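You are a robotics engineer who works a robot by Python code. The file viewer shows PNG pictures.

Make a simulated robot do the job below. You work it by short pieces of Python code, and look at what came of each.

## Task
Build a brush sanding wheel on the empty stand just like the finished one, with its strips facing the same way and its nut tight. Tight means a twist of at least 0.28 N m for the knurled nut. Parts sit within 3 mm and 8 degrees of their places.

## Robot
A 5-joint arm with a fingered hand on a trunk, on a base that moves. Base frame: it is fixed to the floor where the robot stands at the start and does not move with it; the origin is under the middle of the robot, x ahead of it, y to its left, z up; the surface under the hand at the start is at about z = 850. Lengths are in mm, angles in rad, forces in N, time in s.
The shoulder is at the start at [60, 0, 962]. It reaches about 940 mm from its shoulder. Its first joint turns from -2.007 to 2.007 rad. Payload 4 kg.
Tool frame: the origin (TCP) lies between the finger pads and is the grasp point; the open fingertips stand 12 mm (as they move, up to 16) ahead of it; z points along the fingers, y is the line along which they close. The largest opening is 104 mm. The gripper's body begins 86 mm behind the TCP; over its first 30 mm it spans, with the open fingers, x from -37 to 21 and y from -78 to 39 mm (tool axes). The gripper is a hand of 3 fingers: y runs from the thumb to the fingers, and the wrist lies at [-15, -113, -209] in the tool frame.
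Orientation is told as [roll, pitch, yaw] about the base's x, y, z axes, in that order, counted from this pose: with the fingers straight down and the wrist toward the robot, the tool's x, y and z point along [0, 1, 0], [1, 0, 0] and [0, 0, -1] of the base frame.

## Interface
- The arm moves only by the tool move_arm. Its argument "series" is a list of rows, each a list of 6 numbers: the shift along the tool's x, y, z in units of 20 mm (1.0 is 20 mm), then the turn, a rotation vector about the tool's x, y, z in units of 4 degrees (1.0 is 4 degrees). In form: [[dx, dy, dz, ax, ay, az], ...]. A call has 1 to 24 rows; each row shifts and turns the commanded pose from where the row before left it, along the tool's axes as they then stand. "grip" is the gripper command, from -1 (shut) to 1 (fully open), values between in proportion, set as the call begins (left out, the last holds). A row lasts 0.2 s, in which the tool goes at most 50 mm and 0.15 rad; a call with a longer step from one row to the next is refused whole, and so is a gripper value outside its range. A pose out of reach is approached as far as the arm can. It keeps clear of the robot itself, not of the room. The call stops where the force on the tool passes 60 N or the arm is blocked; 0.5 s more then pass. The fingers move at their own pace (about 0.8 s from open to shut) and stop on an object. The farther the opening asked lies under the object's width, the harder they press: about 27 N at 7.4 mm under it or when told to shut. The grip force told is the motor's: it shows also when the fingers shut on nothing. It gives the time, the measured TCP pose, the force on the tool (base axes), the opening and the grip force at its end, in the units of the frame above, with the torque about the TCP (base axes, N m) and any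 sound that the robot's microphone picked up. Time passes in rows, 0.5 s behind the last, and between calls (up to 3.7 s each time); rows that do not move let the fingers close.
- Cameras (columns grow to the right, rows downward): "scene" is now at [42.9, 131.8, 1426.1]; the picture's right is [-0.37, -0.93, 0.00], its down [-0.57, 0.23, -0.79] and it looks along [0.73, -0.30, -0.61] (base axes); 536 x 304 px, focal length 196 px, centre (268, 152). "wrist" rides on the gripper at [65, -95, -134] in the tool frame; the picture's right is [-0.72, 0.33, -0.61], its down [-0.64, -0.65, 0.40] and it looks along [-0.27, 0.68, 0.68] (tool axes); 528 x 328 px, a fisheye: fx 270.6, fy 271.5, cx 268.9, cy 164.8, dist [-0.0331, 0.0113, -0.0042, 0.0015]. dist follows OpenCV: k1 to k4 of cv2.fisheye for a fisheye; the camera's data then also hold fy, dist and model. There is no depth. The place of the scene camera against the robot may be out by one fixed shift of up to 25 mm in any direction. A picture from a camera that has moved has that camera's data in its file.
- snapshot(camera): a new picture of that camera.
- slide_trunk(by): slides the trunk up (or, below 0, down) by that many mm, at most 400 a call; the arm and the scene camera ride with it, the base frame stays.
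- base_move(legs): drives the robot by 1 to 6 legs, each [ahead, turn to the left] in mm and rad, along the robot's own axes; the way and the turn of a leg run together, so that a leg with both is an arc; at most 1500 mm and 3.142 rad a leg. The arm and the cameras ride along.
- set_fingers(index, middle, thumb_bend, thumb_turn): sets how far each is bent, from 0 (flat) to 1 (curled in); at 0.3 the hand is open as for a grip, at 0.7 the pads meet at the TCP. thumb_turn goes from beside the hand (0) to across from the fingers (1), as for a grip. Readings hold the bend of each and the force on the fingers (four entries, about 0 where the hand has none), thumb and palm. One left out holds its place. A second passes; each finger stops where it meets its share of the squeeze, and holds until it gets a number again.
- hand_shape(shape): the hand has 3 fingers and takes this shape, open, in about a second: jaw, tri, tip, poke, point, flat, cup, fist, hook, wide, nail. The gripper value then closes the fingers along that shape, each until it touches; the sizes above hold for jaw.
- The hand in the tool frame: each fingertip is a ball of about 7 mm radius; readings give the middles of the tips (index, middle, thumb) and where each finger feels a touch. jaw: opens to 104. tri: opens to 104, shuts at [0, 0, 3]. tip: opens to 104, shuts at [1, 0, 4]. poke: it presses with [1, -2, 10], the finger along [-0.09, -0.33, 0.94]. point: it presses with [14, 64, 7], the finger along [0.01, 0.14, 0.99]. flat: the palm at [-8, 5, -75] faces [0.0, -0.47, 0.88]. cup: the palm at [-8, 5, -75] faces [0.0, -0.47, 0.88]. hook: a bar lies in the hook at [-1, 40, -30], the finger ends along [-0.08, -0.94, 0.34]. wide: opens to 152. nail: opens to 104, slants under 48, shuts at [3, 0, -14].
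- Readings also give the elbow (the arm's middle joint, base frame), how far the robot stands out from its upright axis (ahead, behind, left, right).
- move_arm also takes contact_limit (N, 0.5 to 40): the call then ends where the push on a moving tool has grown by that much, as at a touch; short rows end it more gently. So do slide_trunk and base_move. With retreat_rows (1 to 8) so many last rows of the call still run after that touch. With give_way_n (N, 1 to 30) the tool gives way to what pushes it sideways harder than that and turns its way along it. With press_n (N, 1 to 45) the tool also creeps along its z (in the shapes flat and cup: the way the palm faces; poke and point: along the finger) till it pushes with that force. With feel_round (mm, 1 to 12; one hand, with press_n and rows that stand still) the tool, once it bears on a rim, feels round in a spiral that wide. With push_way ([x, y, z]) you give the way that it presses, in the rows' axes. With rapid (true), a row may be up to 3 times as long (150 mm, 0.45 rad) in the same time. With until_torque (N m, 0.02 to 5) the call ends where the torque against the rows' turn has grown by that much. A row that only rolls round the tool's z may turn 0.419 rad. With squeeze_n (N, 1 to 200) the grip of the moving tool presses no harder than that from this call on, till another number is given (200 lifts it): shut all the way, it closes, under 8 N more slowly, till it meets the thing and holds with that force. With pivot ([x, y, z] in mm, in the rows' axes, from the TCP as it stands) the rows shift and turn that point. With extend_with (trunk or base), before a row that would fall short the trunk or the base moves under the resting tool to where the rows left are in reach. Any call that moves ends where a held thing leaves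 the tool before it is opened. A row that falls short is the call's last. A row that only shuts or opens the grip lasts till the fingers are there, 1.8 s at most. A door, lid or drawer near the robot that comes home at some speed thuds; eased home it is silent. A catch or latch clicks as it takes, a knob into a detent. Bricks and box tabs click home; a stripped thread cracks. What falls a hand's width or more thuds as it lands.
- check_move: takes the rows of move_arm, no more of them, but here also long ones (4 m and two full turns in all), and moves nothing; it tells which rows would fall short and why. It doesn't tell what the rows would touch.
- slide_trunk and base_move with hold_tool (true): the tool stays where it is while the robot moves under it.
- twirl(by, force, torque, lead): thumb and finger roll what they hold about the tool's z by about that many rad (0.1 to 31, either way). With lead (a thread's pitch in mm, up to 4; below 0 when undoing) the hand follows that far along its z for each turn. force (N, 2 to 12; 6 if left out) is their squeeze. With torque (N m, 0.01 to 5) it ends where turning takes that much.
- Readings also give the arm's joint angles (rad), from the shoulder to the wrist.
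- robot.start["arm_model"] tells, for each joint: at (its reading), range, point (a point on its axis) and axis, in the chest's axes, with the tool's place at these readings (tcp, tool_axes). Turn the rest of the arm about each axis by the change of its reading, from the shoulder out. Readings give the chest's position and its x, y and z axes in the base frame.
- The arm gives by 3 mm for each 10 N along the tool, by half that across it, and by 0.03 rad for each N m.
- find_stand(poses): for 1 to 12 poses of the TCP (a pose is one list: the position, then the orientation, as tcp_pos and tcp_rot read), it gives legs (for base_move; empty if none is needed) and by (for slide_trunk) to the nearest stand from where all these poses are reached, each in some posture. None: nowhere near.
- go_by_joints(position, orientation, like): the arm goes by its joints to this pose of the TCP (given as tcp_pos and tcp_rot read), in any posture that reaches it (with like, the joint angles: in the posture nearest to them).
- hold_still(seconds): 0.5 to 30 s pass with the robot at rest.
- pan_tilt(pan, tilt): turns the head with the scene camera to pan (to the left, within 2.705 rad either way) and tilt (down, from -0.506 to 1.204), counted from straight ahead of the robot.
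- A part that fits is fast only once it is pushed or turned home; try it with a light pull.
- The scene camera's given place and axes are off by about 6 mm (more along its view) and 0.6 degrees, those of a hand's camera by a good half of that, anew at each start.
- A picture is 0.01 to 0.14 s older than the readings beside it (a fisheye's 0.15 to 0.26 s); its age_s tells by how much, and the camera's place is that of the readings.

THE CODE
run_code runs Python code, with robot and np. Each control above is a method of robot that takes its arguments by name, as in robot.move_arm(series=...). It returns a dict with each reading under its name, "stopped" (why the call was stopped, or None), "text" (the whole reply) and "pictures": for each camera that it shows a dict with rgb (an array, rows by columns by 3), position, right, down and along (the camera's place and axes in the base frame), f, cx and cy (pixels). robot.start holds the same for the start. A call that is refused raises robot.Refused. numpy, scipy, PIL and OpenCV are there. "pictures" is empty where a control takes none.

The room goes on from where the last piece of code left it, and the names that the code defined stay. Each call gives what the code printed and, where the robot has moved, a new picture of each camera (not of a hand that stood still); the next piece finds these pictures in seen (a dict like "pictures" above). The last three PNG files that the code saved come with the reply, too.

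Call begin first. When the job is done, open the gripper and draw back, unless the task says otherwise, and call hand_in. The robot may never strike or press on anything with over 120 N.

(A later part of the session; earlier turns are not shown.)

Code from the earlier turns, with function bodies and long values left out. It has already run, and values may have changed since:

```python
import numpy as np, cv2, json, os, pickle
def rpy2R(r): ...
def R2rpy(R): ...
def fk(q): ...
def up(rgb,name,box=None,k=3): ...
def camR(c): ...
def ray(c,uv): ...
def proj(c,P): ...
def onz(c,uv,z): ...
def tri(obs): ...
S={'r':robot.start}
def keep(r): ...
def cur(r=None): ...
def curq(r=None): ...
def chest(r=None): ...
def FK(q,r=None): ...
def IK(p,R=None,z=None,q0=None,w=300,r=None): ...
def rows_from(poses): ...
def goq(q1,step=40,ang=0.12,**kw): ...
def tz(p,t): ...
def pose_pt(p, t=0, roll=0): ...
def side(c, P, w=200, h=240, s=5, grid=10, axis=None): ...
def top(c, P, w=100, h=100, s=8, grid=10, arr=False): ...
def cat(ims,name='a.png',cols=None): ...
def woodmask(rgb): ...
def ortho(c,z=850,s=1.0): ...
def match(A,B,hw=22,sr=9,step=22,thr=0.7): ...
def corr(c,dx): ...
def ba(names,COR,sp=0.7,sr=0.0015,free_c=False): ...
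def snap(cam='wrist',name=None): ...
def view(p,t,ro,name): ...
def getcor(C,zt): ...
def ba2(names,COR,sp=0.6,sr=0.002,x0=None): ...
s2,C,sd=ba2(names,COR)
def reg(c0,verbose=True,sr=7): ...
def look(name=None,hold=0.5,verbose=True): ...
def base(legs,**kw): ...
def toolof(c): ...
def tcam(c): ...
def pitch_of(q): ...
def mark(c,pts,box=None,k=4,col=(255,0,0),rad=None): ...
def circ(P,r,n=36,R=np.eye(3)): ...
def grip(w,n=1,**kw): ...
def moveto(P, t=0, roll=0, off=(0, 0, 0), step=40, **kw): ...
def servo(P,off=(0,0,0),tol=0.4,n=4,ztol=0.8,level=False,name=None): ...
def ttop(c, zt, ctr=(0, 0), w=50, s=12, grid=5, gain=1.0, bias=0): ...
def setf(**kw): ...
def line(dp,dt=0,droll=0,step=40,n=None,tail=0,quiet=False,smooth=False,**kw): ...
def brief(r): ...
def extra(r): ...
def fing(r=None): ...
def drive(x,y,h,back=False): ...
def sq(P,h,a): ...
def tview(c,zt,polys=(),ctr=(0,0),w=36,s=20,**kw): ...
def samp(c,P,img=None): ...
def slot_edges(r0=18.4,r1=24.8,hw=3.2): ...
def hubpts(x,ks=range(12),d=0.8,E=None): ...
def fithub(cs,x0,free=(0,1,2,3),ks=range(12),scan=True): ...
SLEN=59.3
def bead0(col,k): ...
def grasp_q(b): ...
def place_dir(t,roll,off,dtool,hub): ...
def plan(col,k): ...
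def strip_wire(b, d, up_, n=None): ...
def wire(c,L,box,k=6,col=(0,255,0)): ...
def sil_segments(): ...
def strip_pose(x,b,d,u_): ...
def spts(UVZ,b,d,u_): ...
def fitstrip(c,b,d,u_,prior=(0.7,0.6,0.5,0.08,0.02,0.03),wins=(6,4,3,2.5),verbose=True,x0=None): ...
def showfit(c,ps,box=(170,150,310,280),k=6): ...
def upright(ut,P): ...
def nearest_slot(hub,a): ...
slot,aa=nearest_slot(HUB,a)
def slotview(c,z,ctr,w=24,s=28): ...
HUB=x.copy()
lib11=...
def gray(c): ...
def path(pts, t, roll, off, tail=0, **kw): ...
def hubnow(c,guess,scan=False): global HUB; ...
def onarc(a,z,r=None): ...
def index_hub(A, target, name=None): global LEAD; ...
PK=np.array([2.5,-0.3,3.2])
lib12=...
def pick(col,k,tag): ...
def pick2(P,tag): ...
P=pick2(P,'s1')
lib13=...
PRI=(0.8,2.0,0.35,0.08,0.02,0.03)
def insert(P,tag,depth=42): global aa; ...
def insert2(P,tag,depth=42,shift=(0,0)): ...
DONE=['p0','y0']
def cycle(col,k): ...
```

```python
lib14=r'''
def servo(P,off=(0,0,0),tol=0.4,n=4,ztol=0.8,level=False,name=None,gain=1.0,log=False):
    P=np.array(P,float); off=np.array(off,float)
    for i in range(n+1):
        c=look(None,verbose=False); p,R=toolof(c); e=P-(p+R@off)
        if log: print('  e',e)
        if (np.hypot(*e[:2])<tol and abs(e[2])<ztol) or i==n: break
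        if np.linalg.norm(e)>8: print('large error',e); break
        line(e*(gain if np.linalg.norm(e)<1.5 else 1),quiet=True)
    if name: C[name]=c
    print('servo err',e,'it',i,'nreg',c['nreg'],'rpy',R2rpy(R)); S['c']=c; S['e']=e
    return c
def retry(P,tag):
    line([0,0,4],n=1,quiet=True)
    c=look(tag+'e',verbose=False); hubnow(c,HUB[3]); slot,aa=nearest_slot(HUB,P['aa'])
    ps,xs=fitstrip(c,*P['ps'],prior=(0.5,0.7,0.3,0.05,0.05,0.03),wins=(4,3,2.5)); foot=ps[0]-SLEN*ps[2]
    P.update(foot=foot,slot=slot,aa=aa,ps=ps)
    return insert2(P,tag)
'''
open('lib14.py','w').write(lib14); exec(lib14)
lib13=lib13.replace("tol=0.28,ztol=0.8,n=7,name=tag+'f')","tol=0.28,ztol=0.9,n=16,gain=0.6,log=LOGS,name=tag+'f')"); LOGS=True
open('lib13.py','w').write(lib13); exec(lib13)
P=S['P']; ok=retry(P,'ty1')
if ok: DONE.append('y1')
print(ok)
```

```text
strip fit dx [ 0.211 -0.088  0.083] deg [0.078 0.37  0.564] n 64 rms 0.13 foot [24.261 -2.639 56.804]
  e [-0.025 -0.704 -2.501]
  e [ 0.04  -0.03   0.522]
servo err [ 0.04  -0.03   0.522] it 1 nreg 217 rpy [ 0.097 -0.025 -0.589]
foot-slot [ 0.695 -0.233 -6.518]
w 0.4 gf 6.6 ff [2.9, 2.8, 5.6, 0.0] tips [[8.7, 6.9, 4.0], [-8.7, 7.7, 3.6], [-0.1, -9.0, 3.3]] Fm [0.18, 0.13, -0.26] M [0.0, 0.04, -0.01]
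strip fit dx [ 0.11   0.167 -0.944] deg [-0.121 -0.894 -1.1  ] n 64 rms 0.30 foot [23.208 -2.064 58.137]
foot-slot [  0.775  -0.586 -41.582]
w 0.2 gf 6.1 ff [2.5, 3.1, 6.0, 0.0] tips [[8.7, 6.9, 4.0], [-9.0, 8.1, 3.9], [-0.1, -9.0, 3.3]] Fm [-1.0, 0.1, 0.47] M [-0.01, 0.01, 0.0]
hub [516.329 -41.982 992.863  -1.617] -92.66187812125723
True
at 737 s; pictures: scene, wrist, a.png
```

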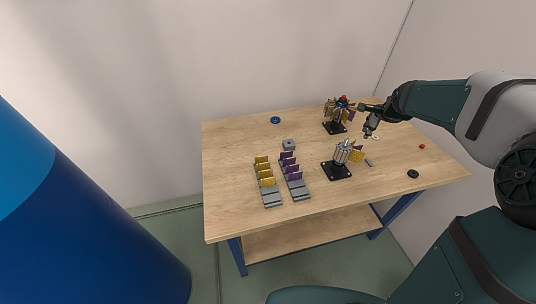

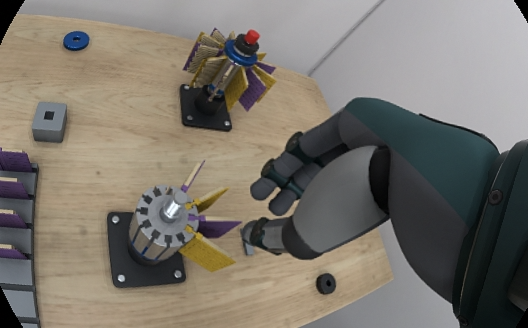

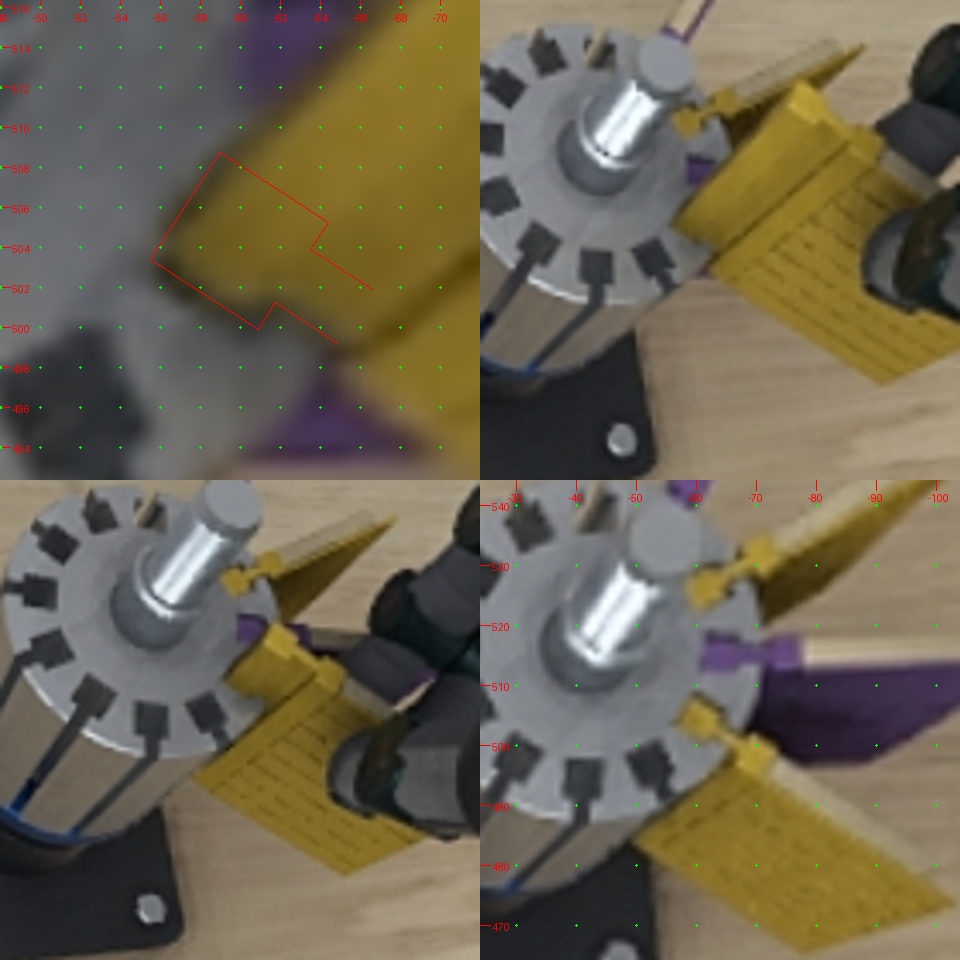

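```python
LOGS=False
def cycle(col,k):
    tag='t%s%d'%(col,k); Pp=S['P']
    A=nearest_slot(HUB,Pp['aa'])[1]
    if cur()[0][2]<1068: line([0,0,1070-cur()[0][2]],step=15,quiet=True)
    A,ok=index_hub(A,plan(col,k)['a']+np.radians(30-1.2),tag+'x')
    if not ok: print('index failed'); return False
    P=pick(col,k,tag)
    if not P: print('pick failed'); return False
    os.replace('a.png','b.png')
    ok=insert(P,tag)
    for i in range(2):
        if ok or 'foot' not in P: break
        p,R=cur()
        if (p+R@P['foot'])[2]<HUB[2]-3.5: break
        ok=retry(P,tag)
    if ok: DONE.append(col+str(k))
    print(ok,DONE); return ok
cycle('p',2)
```

```text
servo err [-0.208 -0.263  0.118] it 1 nreg 221 rpy [ 0.001 -0.005 -0.472]
t 742.8 pos [471.2, -85.6, 1002.7] rot [0.001, -0.006, -0.472] F [-0.5, 0.2, -0.6] M [0.01, -0.02, 0.03] w 0.1 gf 0.0 stop stopped in row 4: the force on the tool changed by as much as was aske
index failed
at 743 s; pictures: scene, wrist
```

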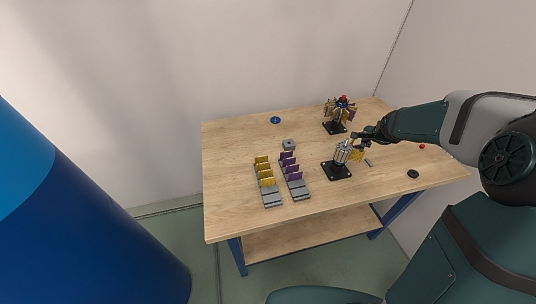

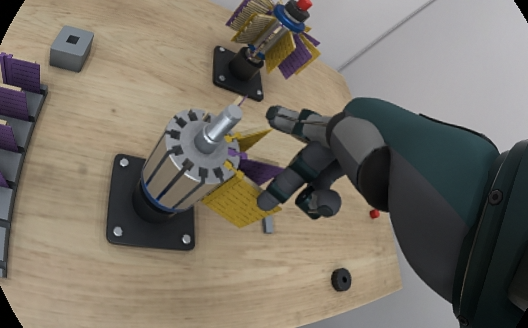

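```python
print(S['r']['text'])
c=look('dbg'); fing(); print(S['r']['bend'],S['r'].get('touch'))
up(c['rgb'],'a.png',(120,60,420,280),5)
```

```text
time_s: 742.8
tcp_pos: [471.2, -85.6, 1002.7]
tcp_rot: [0.001, -0.006, -0.472]
contact_force: [-0.5, 0.2, -0.6]
moment: [0.01, -0.02, 0.03]
gripper_width: 0.1
gripper_force: 0.0
shape: poke
bend: [0.61, 0.93, 0.0, 0.06]
finger forces: [0.0, 0.1, 0.1, 0.1, 0.0, 0.0]
fingertips: [[-0.3, 11.5, 5.7], [-9.2, -4.1, -46.1], [31.6, 41.8, -30.3]]
joint angles: [0.211, 0.18, 0.0, 2.044, 0.0, 0.265, 0.002]
elbow: [91.2, 91.1, 1398.8]
joints allow a turn about the tool's z of: [0.0, 0.0]
trunk travel left (down, up): [-584.0, 406.0]
robot x, y, heading: [-54.0, 151.4, -0.253]
stands out: [629.0, 286.0, 326.0, 326.0]
chest position: [-55.5, 150.6, 1070.3]
chest axes: [[0.9664, -0.2569, -0.0002], [0.2569, 0.9664, 0.0], [0.0002, 0.0, 1.0]]
head pan, tilt: [0.101, 0.801]
stopped in row 4: the force on the tool changed by as much as was asked; the commanded pose now lies on the row's line, as far along as the tool got
reg n 219 dx [ 0.144  0.329  0.682  0.005 -0.067  0.023] med 0.07066497411016215
w 0.1 gf 0.1 ff [0.0, 0.1, 0.0, 0.1] tips [[-0.3, 10.9, 6.0], [-9.2, -4.1, -46.1], [31.1, 40.5, -30.0]] Fm [0.07, -0.09, 0.34] M [0.0, -0.01, 0.05]
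[0.63, 0.93, 0.0, 0.09] None
at 743 s; pictures: scene, wrist, a.png
```

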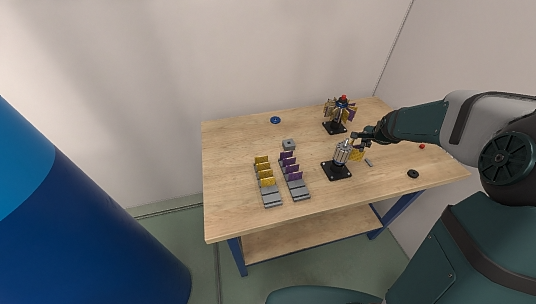

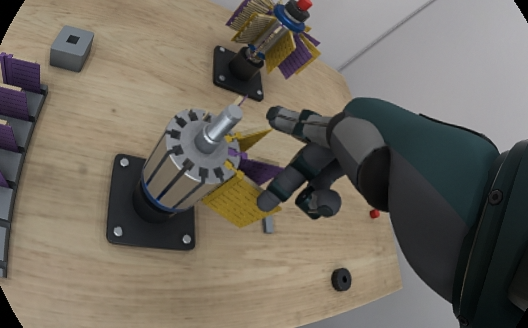

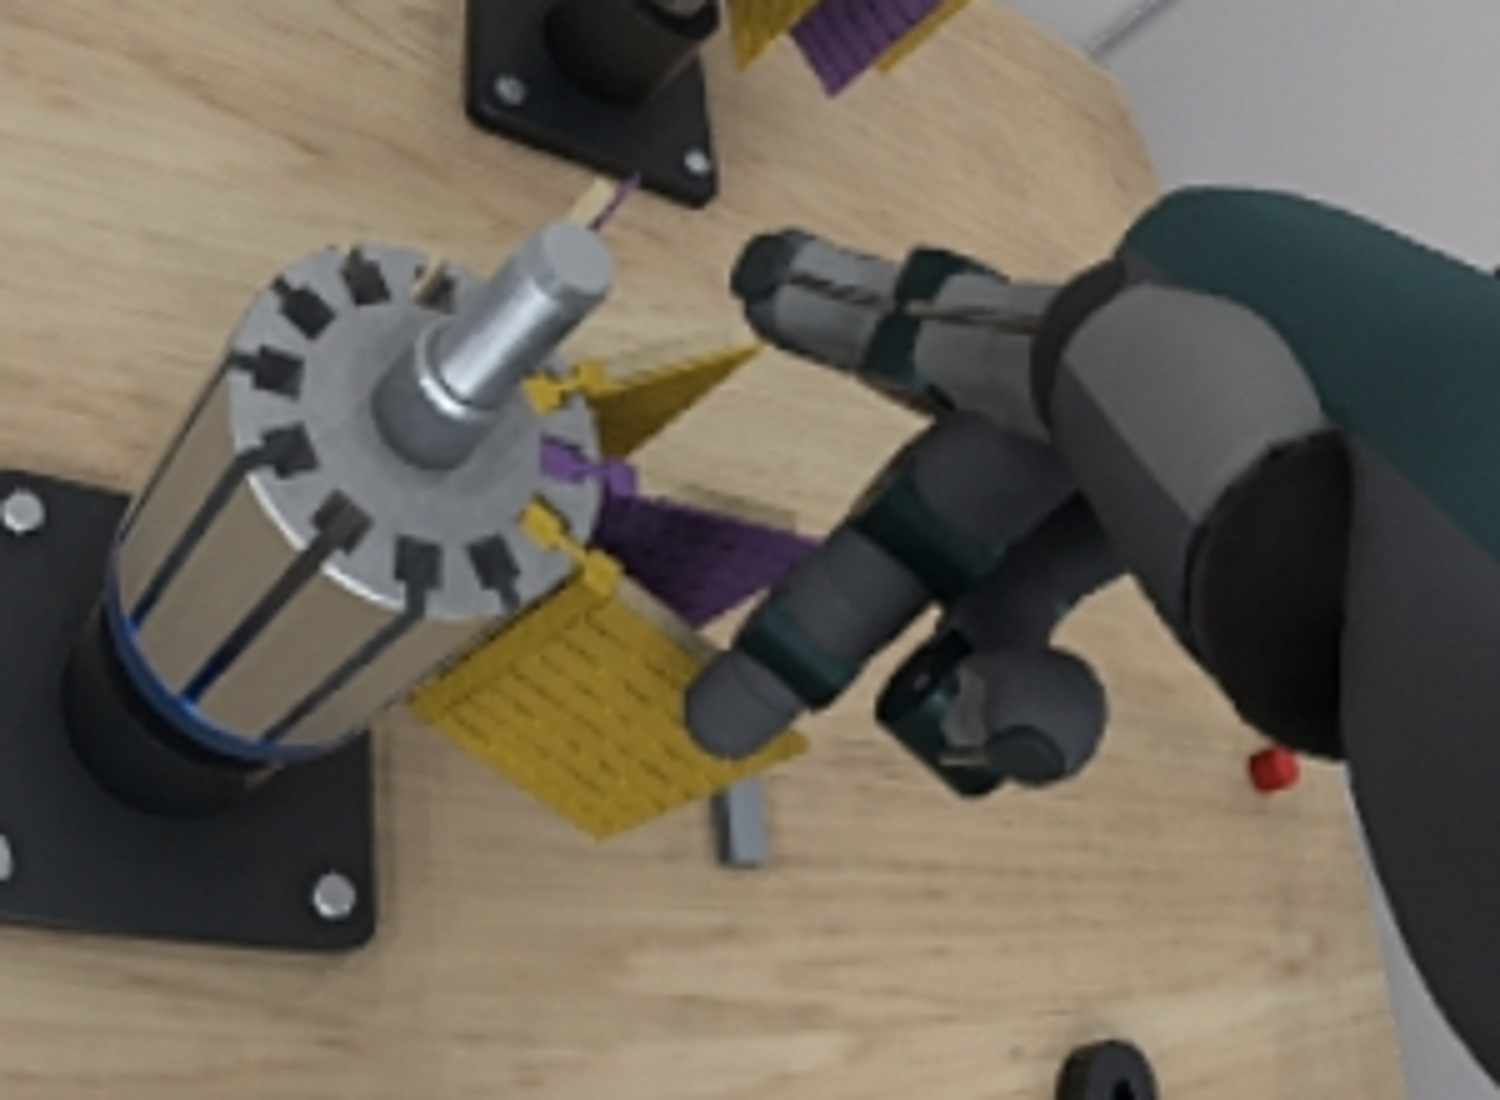

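```python
r=line([0,0,70],step=35,quiet=True); print(r['fingertips'],r['bend'])
lib15=r'''
def shape(name):
    def good():
        T=np.array(S['r']['fingertips'])
        if name=='poke': return np.linalg.norm(T[0]-PK)<3 and np.linalg.norm(T[2]-[6.5,-2,-41])<7
        if name=='tri': return abs(T[0,0]-8.5)<3.5 and abs(T[1,0]+9)<3.5 and abs(T[2,0])<3 and T[:,2].min()>-1.5 and T[2,1]<0
        return True
    for att in range(3):
        if S['r']['shape']!=name or att: keep(robot.hand_shape(shape=name))
        for i in range(8):
            keep(robot.hold_still(seconds=0.6))
            if good(): return True
        print('shape not settled',S['r']['fingertips'],S['r']['bend'])
        keep(robot.hand_shape(shape='jaw')); keep(robot.hold_still(seconds=1.5))
    raise RuntimeError('shape failed')
'''
open('lib15.py','w').write(lib15); exec(lib15)
for i in range(4):
    keep(robot.hold_still(seconds=1)); print(S['r']['fingertips'],S['r']['bend'])
lib11=lib11.replace("keep(robot.hand_shape(shape='poke')) if S['r']['shape']!='poke' else None","shape('poke')").replace("PK=np.array([1.9,6.2,4.7]); RP=60.; LEAD=np.radians(11)","PK=np.array([2.5,-0.3,3.2]); RP=60.; LEAD=np.radians(10.5)")
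open('lib11.py','w').write(lib11); exec(lib11)
lib12=lib12.replace("if S['r']['shape']!='tri': keep(robot.hand_shape(shape='tri'))","shape('tri')"); open('lib12.py','w').write(lib12); exec(lib12)
```

```text
[[-0.3, 10.9, 6.0], [-9.2, -4.1, -46.1], [31.9, 41.7, -30.6]] [0.63, 0.93, 0.0, 0.07]
[[-0.3, 10.9, 6.0], [-9.2, -4.1, -46.1], [31.9, 41.7, -30.6]] [0.63, 0.93, 0.0, 0.07]
[[-0.3, 10.9, 6.0], [-9.2, -4.1, -46.1], [31.9, 41.7, -30.6]] [0.63, 0.93, 0.0, 0.07]
[[-0.3, 10.9, 6.0], [-9.2, -4.1, -46.1], [31.9, 41.7, -30.6]] [0.63, 0.93, 0.0, 0.08]
[[-0.3, 10.9, 6.0], [-9.2, -4.1, -46.1], [31.9, 41.7, -30.6]] [0.63, 0.93, 0.0, 0.07]
at 748 s; pictures: scene, wrist
```

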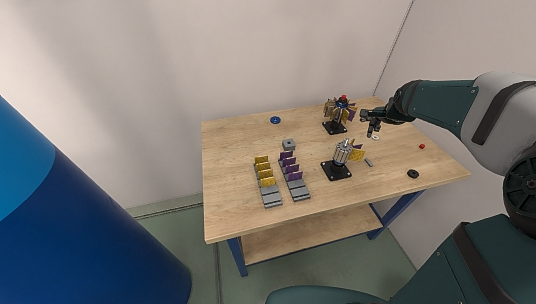

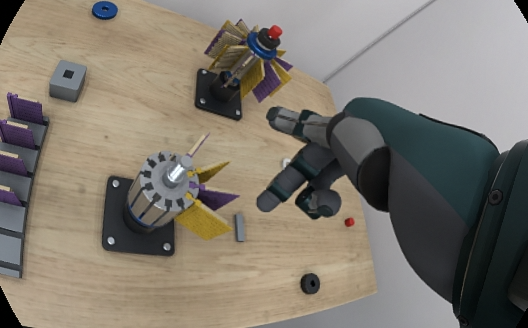

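```python
r=line([0,-30,20],step=30,quiet=True)
for sh in ('flat','jaw','poke'):
    keep(robot.hand_shape(shape=sh)); print(sh,S['r']['fingertips'],S['r']['bend'])
    keep(robot.hold_still(seconds=1.5)); print('  ',S['r']['fingertips'],S['r']['bend'])
```

```text
flat [[10.5, 92.5, -19.7], [-11.6, 100.3, -12.8], [46.8, 50.4, -41.9]] [0.02, 0.05, 0.34, 0.18]
   [[11.1, 93.1, -21.0], [-10.9, 106.3, -19.1], [41.6, 55.8, -46.5]] [0.01, 0.0, 0.32, 0.0]
jaw [[6.3, 59.8, 1.9], [-11.0, 61.7, 4.7], [11.2, -50.5, 4.1]] [0.29, 0.29, 0.32, 0.9]
   [[6.0, 59.4, 3.8], [-10.8, 59.9, 3.5], [0.8, -58.4, 1.8]] [0.3, 0.3, 0.33, 0.97]
poke [[1.9, 4.1, 4.4], [-9.6, -4.5, -41.8], [10.6, 2.0, -39.4]] [0.69, 0.9, 1.0, 0.93]
   [[1.4, -1.0, 2.2], [-9.0, -4.6, -47.3], [6.1, -2.8, -40.9]] [0.71, 0.93, 1.0, 1.0]
at 757 s; pictures: scene, wrist
```

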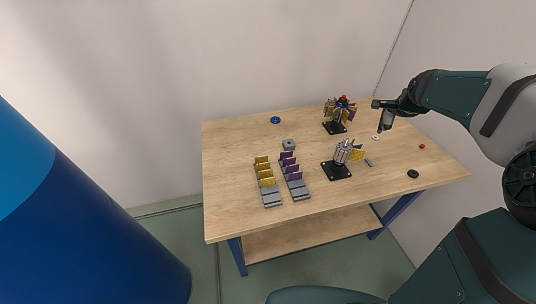

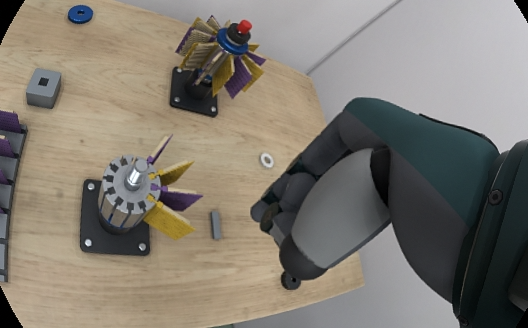

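```python
lib15=lib15.replace("        if S['r']['shape']!=name or att: keep(robot.hand_shape(shape=name))","        if name=='poke' and S['r']['shape']=='tri': grip(90,n=2); keep(robot.hold_still(seconds=0.6))\n        if S['r']['shape']!=name or att: keep(robot.hand_shape(shape=name))").replace("keep(robot.hand_shape(shape='jaw')); keep","keep(robot.hand_shape(shape='flat')); keep(robot.hold_still(seconds=1.5)); keep(robot.hand_shape(shape='jaw')); keep")
open('lib15.py','w').write(lib15); exec(lib15)
cycle('p',2)
```

```text
servo err [-0.583  0.506 -0.039] it 1 nreg 192 rpy [ 0.002  0.003 -0.472]
 strip at -84.3, lead 9.1, fit 0.69 [516.252 -42.063]
 strip at -80.5, lead 9.5, fit 0.69 [516.301 -42.037]
indexed: strip at -80.9 (target -80.9) fit 0.69 [516.146 -42.014]
servo err [-0.023  0.202  0.541] it 1 nreg 56 rpy [-0.079  0.001  0.09 ]
servo err [-0.336  0.096  0.165] it 1 nreg 23 rpy [-0.079  0.001  0.089]
w 0.4 gf 6.2 ff [3.2, 3.9, 7.0, 0.0] tips [[8.9, 6.8, 3.5], [-9.5, 6.8, 4.5], [0.0, -9.1, 3.0]] Fm [0.13, 0.09, 0.01] M [0.01, -0.02, 0.02]
w 0.0 gf 6.5 ff [3.3, 3.9, 7.1, 0.1] tips [[7.8, 7.7, 4.1], [-9.5, 6.8, 4.5], [0.0, -9.1, 3.0]] Fm None M [0.02, 0.06, 0.02]
strip fit dx [-0.512 -1.349  0.832] deg [-0.938  0.611 -4.089] n 64 rms 0.13 foot [35.418 -0.353 50.926]
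strip fit dx [-0.518 -1.349  0.762] deg [-0.904  0.597 -4.158] n 64 rms 0.13 foot [35.415 -0.287 51.003]
strip dir -113.5 slot -110.9 up [-0.002 -0.006  1.   ]
strip fit dx [-0.149 -1.394  0.461] deg [-0.827  1.109 -3.963] n 64 rms 0.15 foot [35.504 -0.348 51.022]
servo err [-0.052  0.081 -0.249] it 13 nreg 230 rpy [-0.087 -0.015 -0.337]
foot-slot [ 0.205  0.081 -5.567]
w 0.0 gf 6.0 ff [3.4, 3.8, 7.2, 0.0] tips [[7.8, 7.7, 4.1], [-9.5, 6.8, 4.5], [0.0, -9.1, 3.0]] Fm [-0.31, 0.53, 0.17] M [0.04, -0.02, 0.02]
strip fit dx [-0.172  0.143 -0.501] deg [ 0.333 -0.97  -1.286] n 64 rms 0.26 foot [34.824  0.695 52.107]
foot-slot [  0.282  -0.023 -41.565]
w 0.0 gf 5.5 ff [3.2, 3.8, 7.2, 0.0] tips [[7.8, 7.7, 4.1], [-9.5, 6.8, 4.5], [0.0, -9.1, 3.0]] Fm [0.21, 0.06, -0.03] M [-0.01, 0.0, -0.02]
hub [516.138 -41.909 992.863  -1.397] -80.03491785212724
True ['p0', 'y0', 'p1', 'y1', 'p2']
at 819 s; pictures: scene, wrist, b.png, a.png
```

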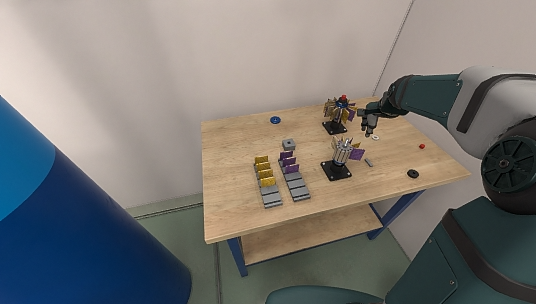

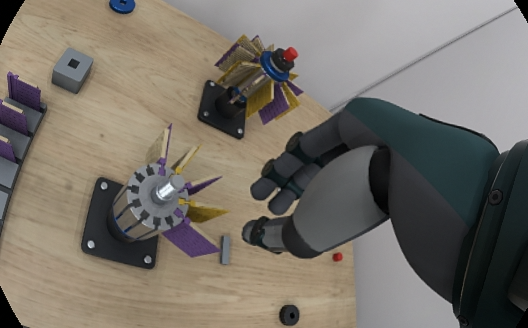

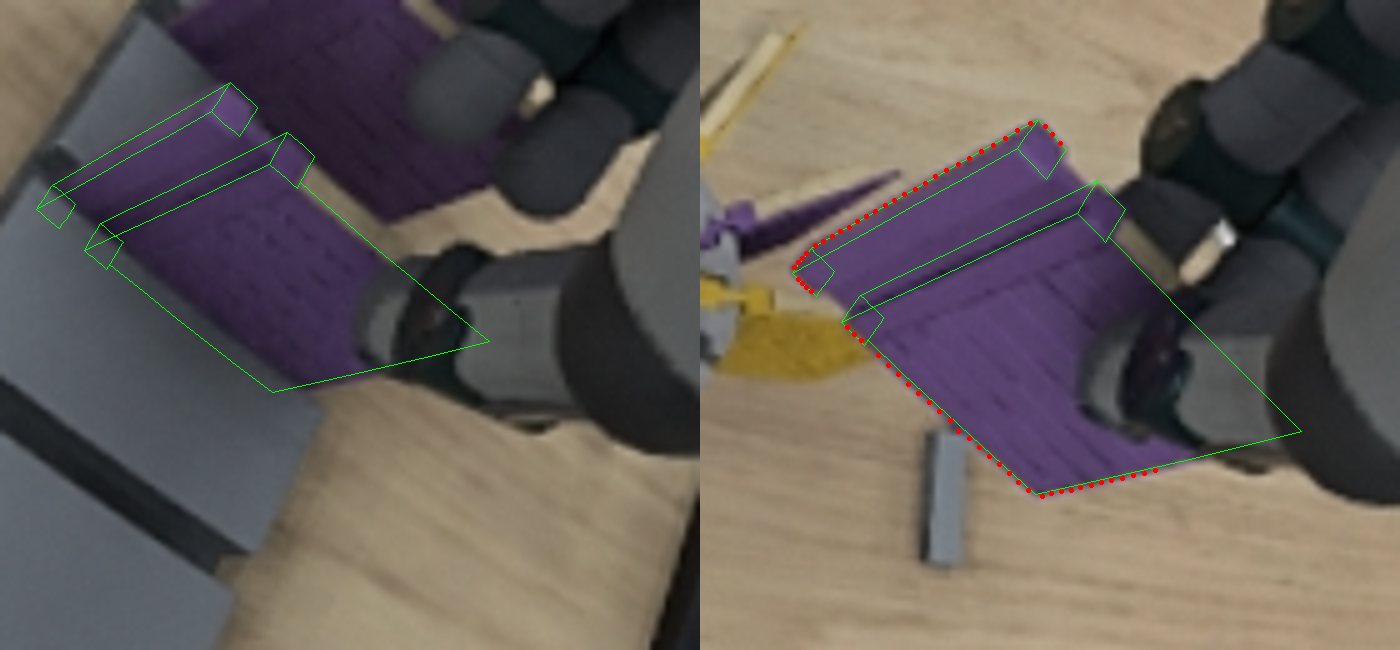

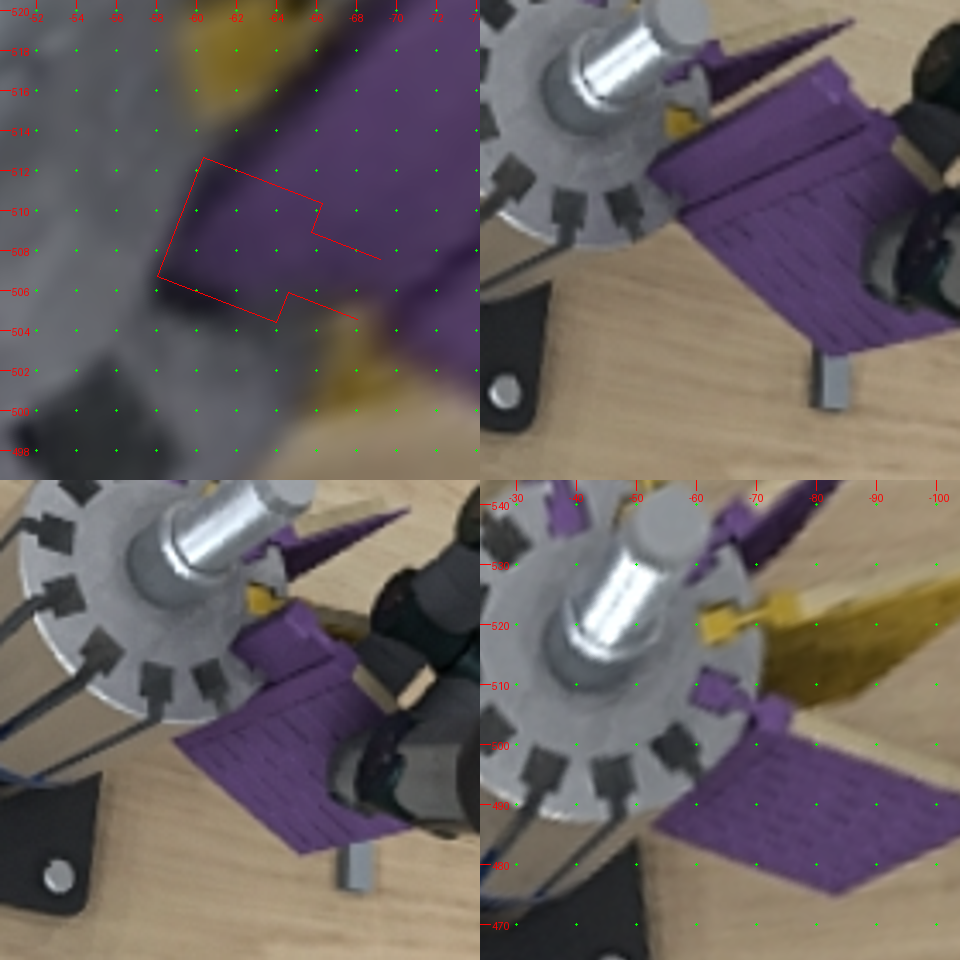

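```python
cycle('y',2)
```

```text
shape not settled [[0.0, 11.4, 5.7], [-9.7, -3.5, -46.4], [35.9, 39.3, -29.8]] [0.61, 0.93, 0.0, 0.08]
servo err [ 0.152  0.162 -0.282] it 1 nreg 180 rpy [-0.001 -0.001 -0.475]
 strip at -96.9, lead 9.2, fit 0.69 [516.301 -41.902]
 strip at -94.3, lead 8.9, fit 0.69 [516.145 -41.992]
indexed: strip at -94.3 (target -93.9) fit 0.64 [516.112 -42.048]
servo err [-0.518  0.505  0.549] it 1 nreg 205 rpy [ 0.08  -0.002  0.091]
servo err [-0.281  0.27   0.883] it 1 nreg 183 rpy [ 0.08  -0.001  0.092]
w 3.2 gf 6.3 ff [2.8, 2.7, 5.4, 0.0] tips [[7.2, 7.5, 4.4], [-8.9, 7.0, 4.4], [-0.2, -10.3, 3.0]] Fm [-0.02, -0.08, 0.2] M [0.04, -0.01, 0.02]
w 2.2 gf 5.8 ff [3.0, 3.0, 5.9, 0.0] tips [[8.4, 7.9, 3.9], [-8.3, 7.1, 4.3], [1.3, -9.2, 3.0]] Fm None M [0.01, -0.02, 0.01]
strip fit dx [-0.731 -2.083  1.784] deg [-2.256  0.786 -2.456] n 64 rms 0.15 foot [27.501 -2.986 54.05 ]
strip fit dx [-0.721 -2.049  1.621] deg [-2.204  0.77  -2.586] n 64 rms 0.15 foot [27.461 -2.838 54.222]
strip dir -124.7 slot -124.1 up [-0.004 -0.009  1.   ]
strip fit dx [-0.471 -1.65   0.596] deg [-2.051  0.624 -3.226] n 64 rms 0.16 foot [26.983 -1.971 55.3  ]
servo err [-0.113 -0.027  0.552] it 11 nreg 205 rpy [ 0.077 -0.043 -0.563]
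foot-slot [ 0.433 -0.054 -6.688]
w 1.9 gf 6.7 ff [2.5, 2.8, 5.3, 0.1] tips [[8.4, 7.9, 3.9], [-9.2, 7.1, 4.1], [1.6, -9.9, 3.0]] Fm [-0.06, 0.16, 0.14] M [0.02, -0.01, 0.01]
strip fit dx [ 0.135 -0.535 -0.082] deg [ 0.867 -0.428 -1.358] n 64 rms 0.32 foot [26.371 -1.065 55.585]
foot-slot [  0.141   0.219 -41.581]
w 1.9 gf 6.4 ff [2.4, 2.8, 5.2, 0.0] tips [[8.4, 7.9, 3.9], [-9.2, 7.1, 4.1], [1.6, -9.9, 3.0]] Fm [-0.1, -0.31, -0.13] M [0.01, 0.01, -0.04]
hub [516.202 -42.158 992.863  -1.641] -94.04003890070507
True ['p0', 'y0', 'p1', 'y1', 'p2', 'y2']
at 894 s; pictures: scene, wrist, b.png, a.png
```

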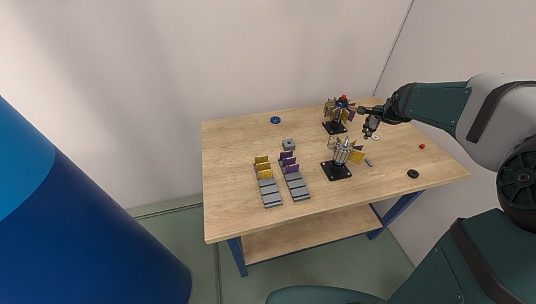

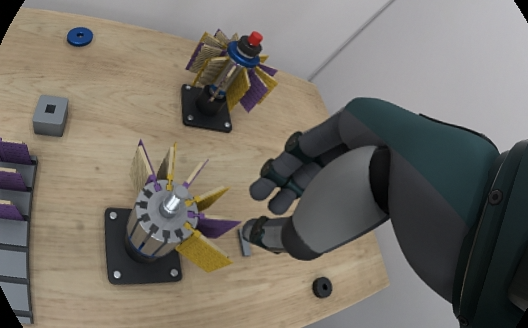

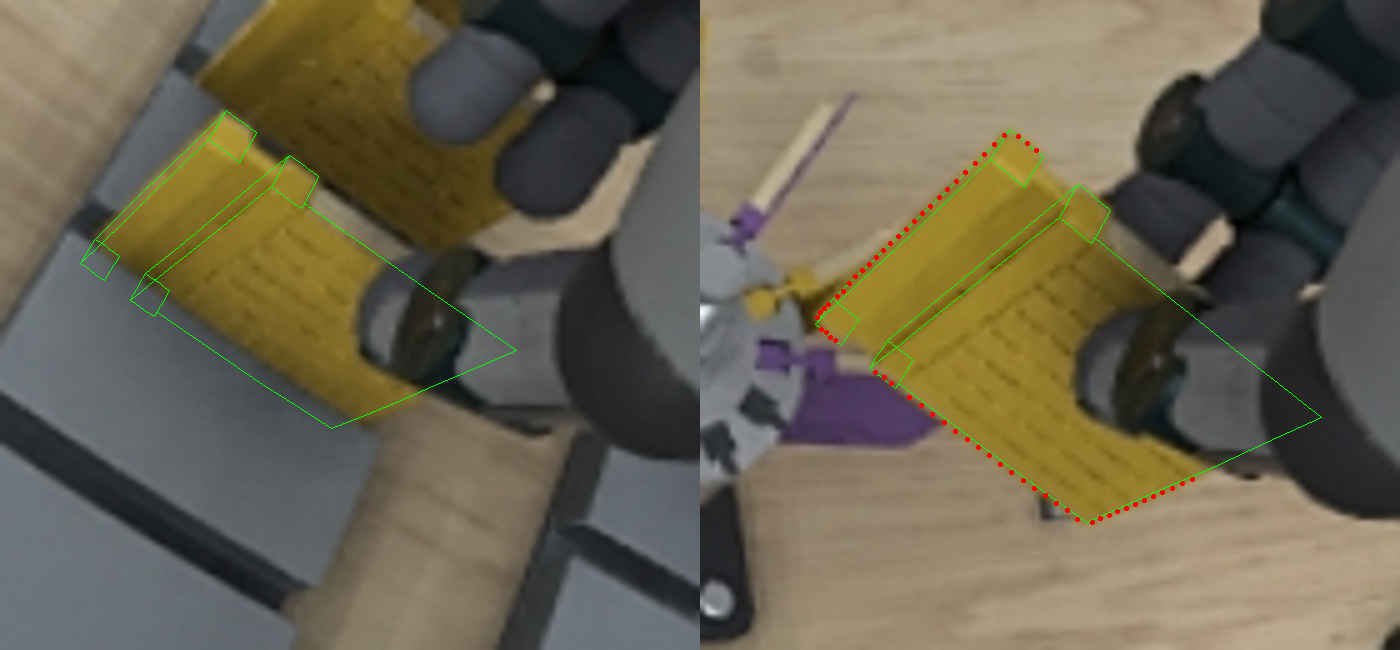

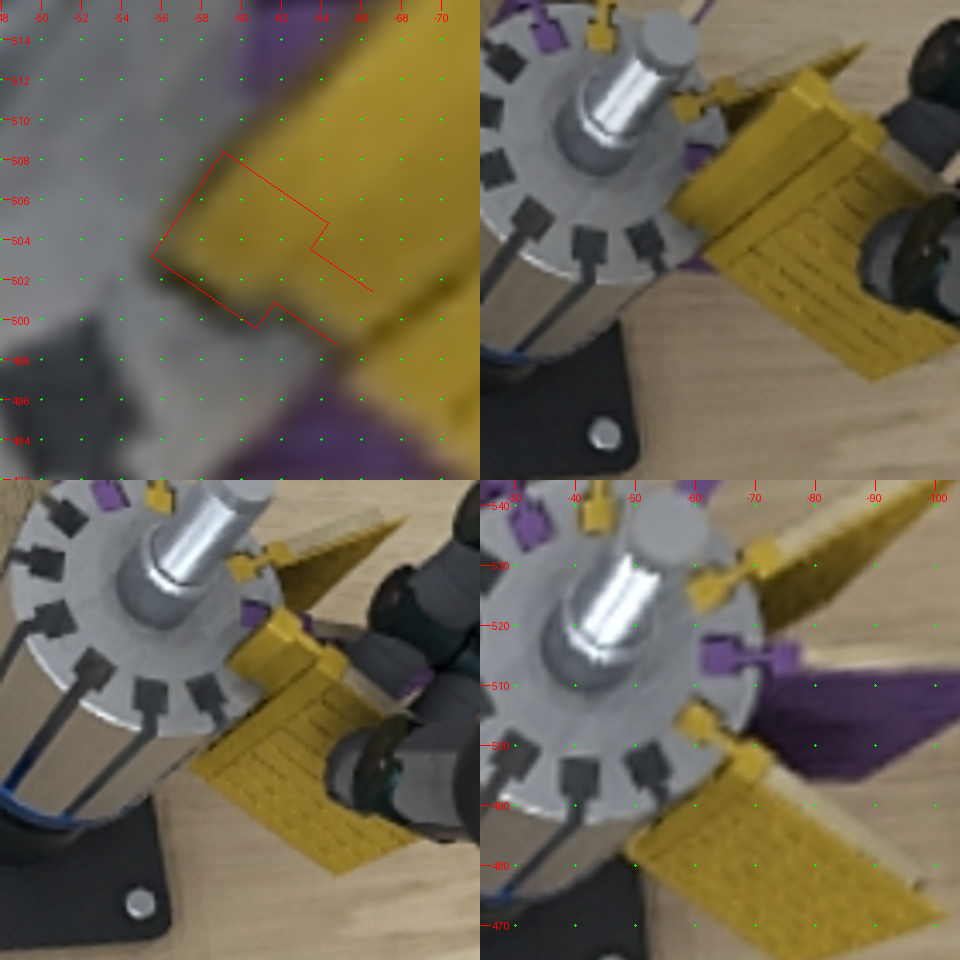

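```python
cycle('p',3)
```

```text
servo err [-0.166 -0.086 -0.277] it 1 nreg 163 rpy [ 0.001 -0.001 -0.47 ]
 strip at -85.1, lead 8.8, fit 0.66 [516.273 -42.224]
 strip at -81.6, lead 8.6, fit 0.65 [516.248 -41.989]
indexed: strip at -81.9 (target -81.4) fit 0.66 [516.242 -42.109]
servo err [-0.333 -0.603 -0.132] it 1 nreg 96 rpy [-0.072  0.004  0.09 ]
servo err [0.139 0.207 0.182] it 2 nreg 51 rpy [-0.072  0.005  0.09 ]
w 0.0 gf 6.5 ff [3.9, 2.6, 6.4, 0.0] tips [[8.9, 7.6, 4.5], [-9.7, 8.6, 3.7], [0.8, -8.6, 3.2]] Fm [0.22, -0.03, 0.16] M [0.05, -0.02, -0.03]
w 0.0 gf 6.7 ff [3.5, 3.1, 6.5, 0.0] tips [[8.7, 7.3, 3.8], [-9.5, 8.3, 4.5], [0.0, -8.6, 3.4]] Fm None M [0.0, 0.0, 0.01]
strip fit dx [-0.567 -0.75   0.435] deg [-1.063 -0.897  0.009] n 64 rms 0.16 foot [33.759 -1.417 52.396]
strip fit dx [-0.563 -0.743  0.376] deg [-1.039 -0.92  -0.034] n 64 rms 0.16 foot [33.74  -1.365 52.469]
strip dir -110.9 slot -111.8 up [0.004 0.008 1.   ]
strip fit dx [-0.672 -1.186  0.572] deg [-0.734 -0.563 -0.415] n 64 rms 0.22 foot [34.144 -1.337 52.065]
servo err [ 0.064 -0.149  0.12 ] it 12 nreg 198 rpy [-0.063 -0.011 -0.371]
foot-slot [-0.009  0.378 -5.97 ]
w 0.2 gf 5.9 ff [3.7, 3.1, 6.8, 0.0] tips [[8.7, 7.3, 3.8], [-9.5, 8.3, 4.5], [-0.1, -9.2, 2.7]] Fm [0.08, -0.57, -0.25] M [0.02, 0.01, 0.02]
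strip fit dx [ 0.484 -0.139  0.121] deg [ 0.817 -0.089  0.792] n 62 rms 0.24 foot [33.578 -1.161 52.025]
foot-slot [ -0.881   1.    -42.642]
w 0.3 gf 6.0 ff [3.8, 3.0, 6.6, 0.0] tips [[9.0, 8.1, 4.6], [-9.5, 8.3, 4.5], [-0.1, -9.2, 2.7]] Fm [-0.08, -0.32, -0.08] M [0.02, 0.0, -0.02]
hub [516.253 -41.746 992.863  -1.436] -82.29682702417233
True ['p0', 'y0', 'p1', 'y1', 'p2', 'y2', 'p3']
at 959 s; pictures: scene, wrist, b.png, a.png
```

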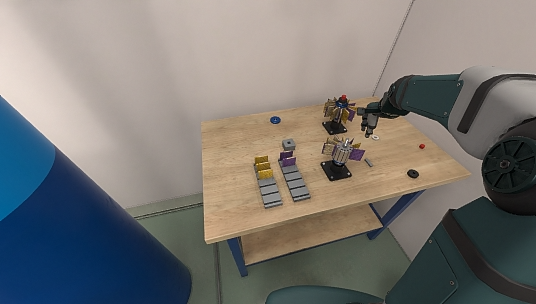

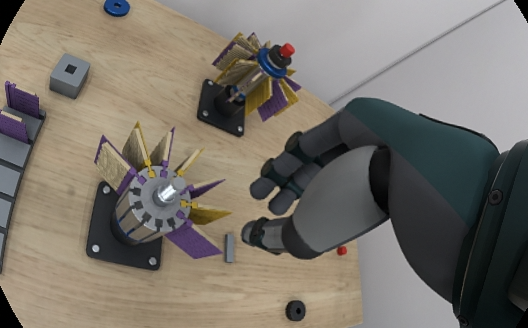

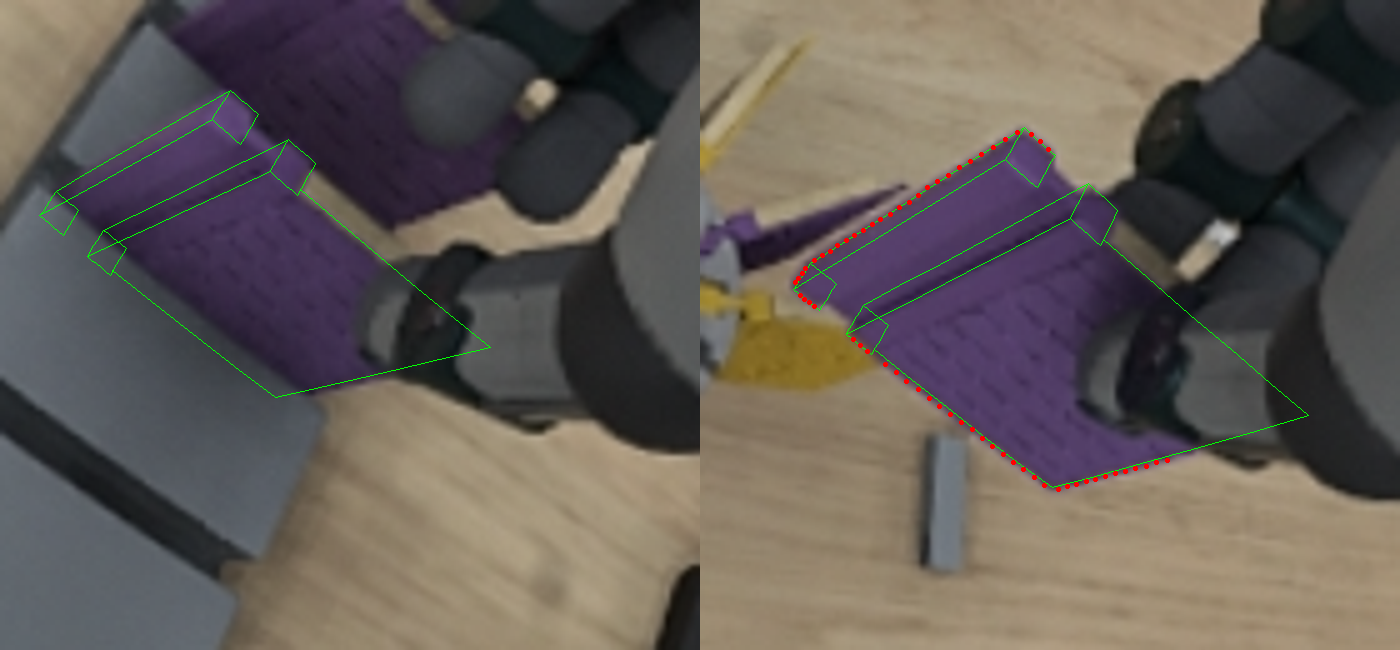

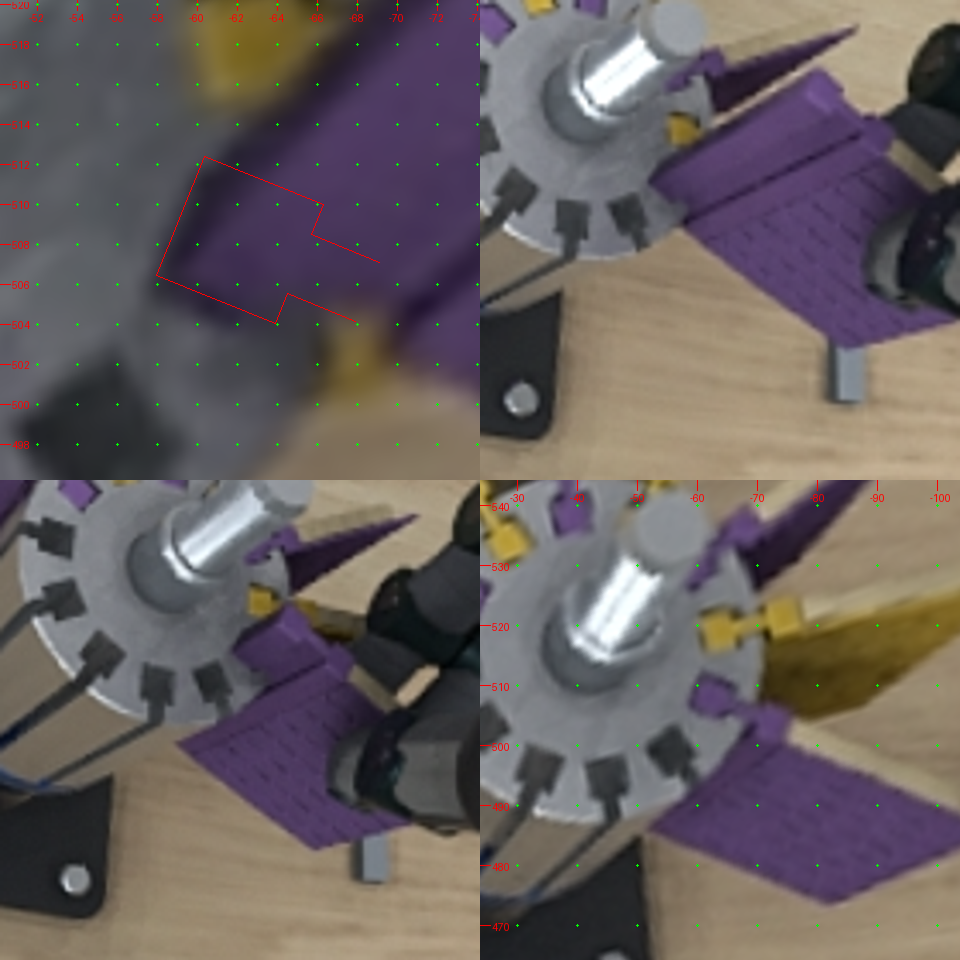

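```python
LEAD=np.radians(9.5)
cycle('y',3)
```

```text
servo err [-0.141  0.42   0.344] it 1 nreg 134 rpy [ 0.002  0.007 -0.478]
 strip at -95.3, lead 9.5, fit 0.66 [516.396 -41.964]
 strip at -94.1, lead 8.6, fit 0.65 [516.298 -42.045]
indexed: strip at -93.9 (target -93.4) fit 0.60 [516.324 -42.167]
servo err [ 0.391 -0.001  0.113] it 1 nreg 221 rpy [0.075 0.003 0.091]
servo err [-0.415 -0.119  0.222] it 2 nreg 199 rpy [0.075 0.003 0.09 ]
w 1.2 gf 6.6 ff [3.9, 2.6, 6.1, 0.0] tips [[8.7, 5.7, 3.5], [-9.3, 7.1, 4.5], [0.2, -9.6, 3.0]] Fm [0.6, -0.12, 0.11] M [-0.01, -0.05, 0.01]
w 1.2 gf 5.7 ff [3.2, 2.6, 5.7, 0.1] tips [[8.7, 5.7, 3.5], [-9.3, 7.1, 4.5], [0.2, -9.6, 3.0]] Fm None M [-0.03, 0.01, 0.0]
strip fit dx [-0.283 -2.761  1.498] deg [-1.286  0.32   1.245] n 64 rms 0.15 foot [26.504 -4.99  55.111]
strip fit dx [-0.28  -2.75   1.389] deg [-1.252  0.315  1.174] n 64 rms 0.16 foot [26.489 -4.91  55.223]
strip dir -120.8 slot -123.7 up [-0.002 -0.004  1.   ]
strip fit dx [ 0.292 -1.543 -0.029] deg [-1.958  0.223  1.229] n 64 rms 0.17 foot [25.722 -4.36  56.613]
servo err [-0.026 -0.124  0.348] it 1 nreg 183 rpy [ 0.073 -0.018 -0.559]
t 1006.2 pos [490.9, -87.7, 1046.7] rot [0.071, -0.021, -0.561] F [-0.4, -1.1, 1.7] M [-0.03, -0.01, 0.0] w 1.2 gf 6.1 stop stopped in row 5: the force on the tool changed by as much as was aske
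foot-slot [ 0.043 -0.922 -0.759]
w 1.2 gf 6.3 ff [3.5, 2.6, 6.2, 0.0] tips [[8.7, 5.7, 3.5], [-9.3, 7.1, 4.5], [0.2, -9.6, 3.0]] Fm [-0.38, -0.45, 0.59] M [0.0, 0.01, -0.04]
strip fit dx [ 0.574  0.206 -0.43 ] deg [-0.103  1.877  0.742] n 64 rms 0.20 foot [26.841 -4.65  56.102]
not in
strip fit dx [ 0.216 -0.2   -0.006] deg [0.149 0.471 0.554] n 64 rms 0.15 foot [25.935 -4.716 56.375]
servo err [ 0.193 -0.306  0.154] it 16 nreg 183 rpy [ 0.073 -0.018 -0.559]
t 1023.8 pos [492.1, -87.4, 1047.1] rot [0.074, -0.022, -0.558] F [-0.7, -0.2, 0.8] M [-0.01, 0.02, -0.02] w 1.2 gf 5.9 stop stopped in row 6: the force on the tool changed by as much as was aske
foot-slot [ 0.033  0.542 -0.42 ]
w 1.2 gf 5.6 ff [3.5, 2.7, 6.2, 0.1] tips [[8.7, 5.7, 3.5], [-9.3, 7.1, 4.5], [0.2, -9.6, 3.0]] Fm [-0.19, -0.15, 1.37] M [0.05, -0.04, -0.01]
strip fit dx [ 0.129  0.674 -0.594] deg [0.18  1.633 0.057] n 64 rms 0.17 foot [27.294 -3.947 56.201]
not in
strip fit dx [ 0.135  0.111 -0.054] deg [-0.132  0.364  0.321] n 64 rms 0.17 foot [26.127 -4.894 56.243]
servo err [0.093 0.156 0.806] it 3 nreg 184 rpy [ 0.073 -0.018 -0.559]
foot-slot [-0.005 -0.377 -6.471]
w 2.5 gf 5.8 ff [3.6, 2.5, 6.1, 0.1] tips [[8.7, 5.7, 3.5], [-9.3, 7.1, 4.5], [0.1, -9.9, 2.1]] Fm [0.0, -0.08, 0.0] M [0.0, -0.02, -0.02]
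strip fit dx [ 0.084  0.193 -1.063] deg [-0.358 -0.878 -2.599] n 64 rms 0.33 foot [25.188 -3.697 57.751]
foot-slot [ -0.4    -0.161 -42.035]
w 2.2 gf 5.7 ff [3.4, 2.6, 5.8, 0.1] tips [[8.7, 5.7, 3.5], [-9.3, 7.1, 4.5], [0.3, -8.9, 3.1]] Fm [-0.09, -0.57, 0.0] M [0.02, -0.02, -0.01]
hub [516.209 -41.875 992.863  -1.598] -91.57264288680112
True ['p0', 'y0', 'p1', 'y1', 'p2', 'y2', 'p3', 'y3']
at 1039 s; pictures: scene, wrist, b.png, a.png
```

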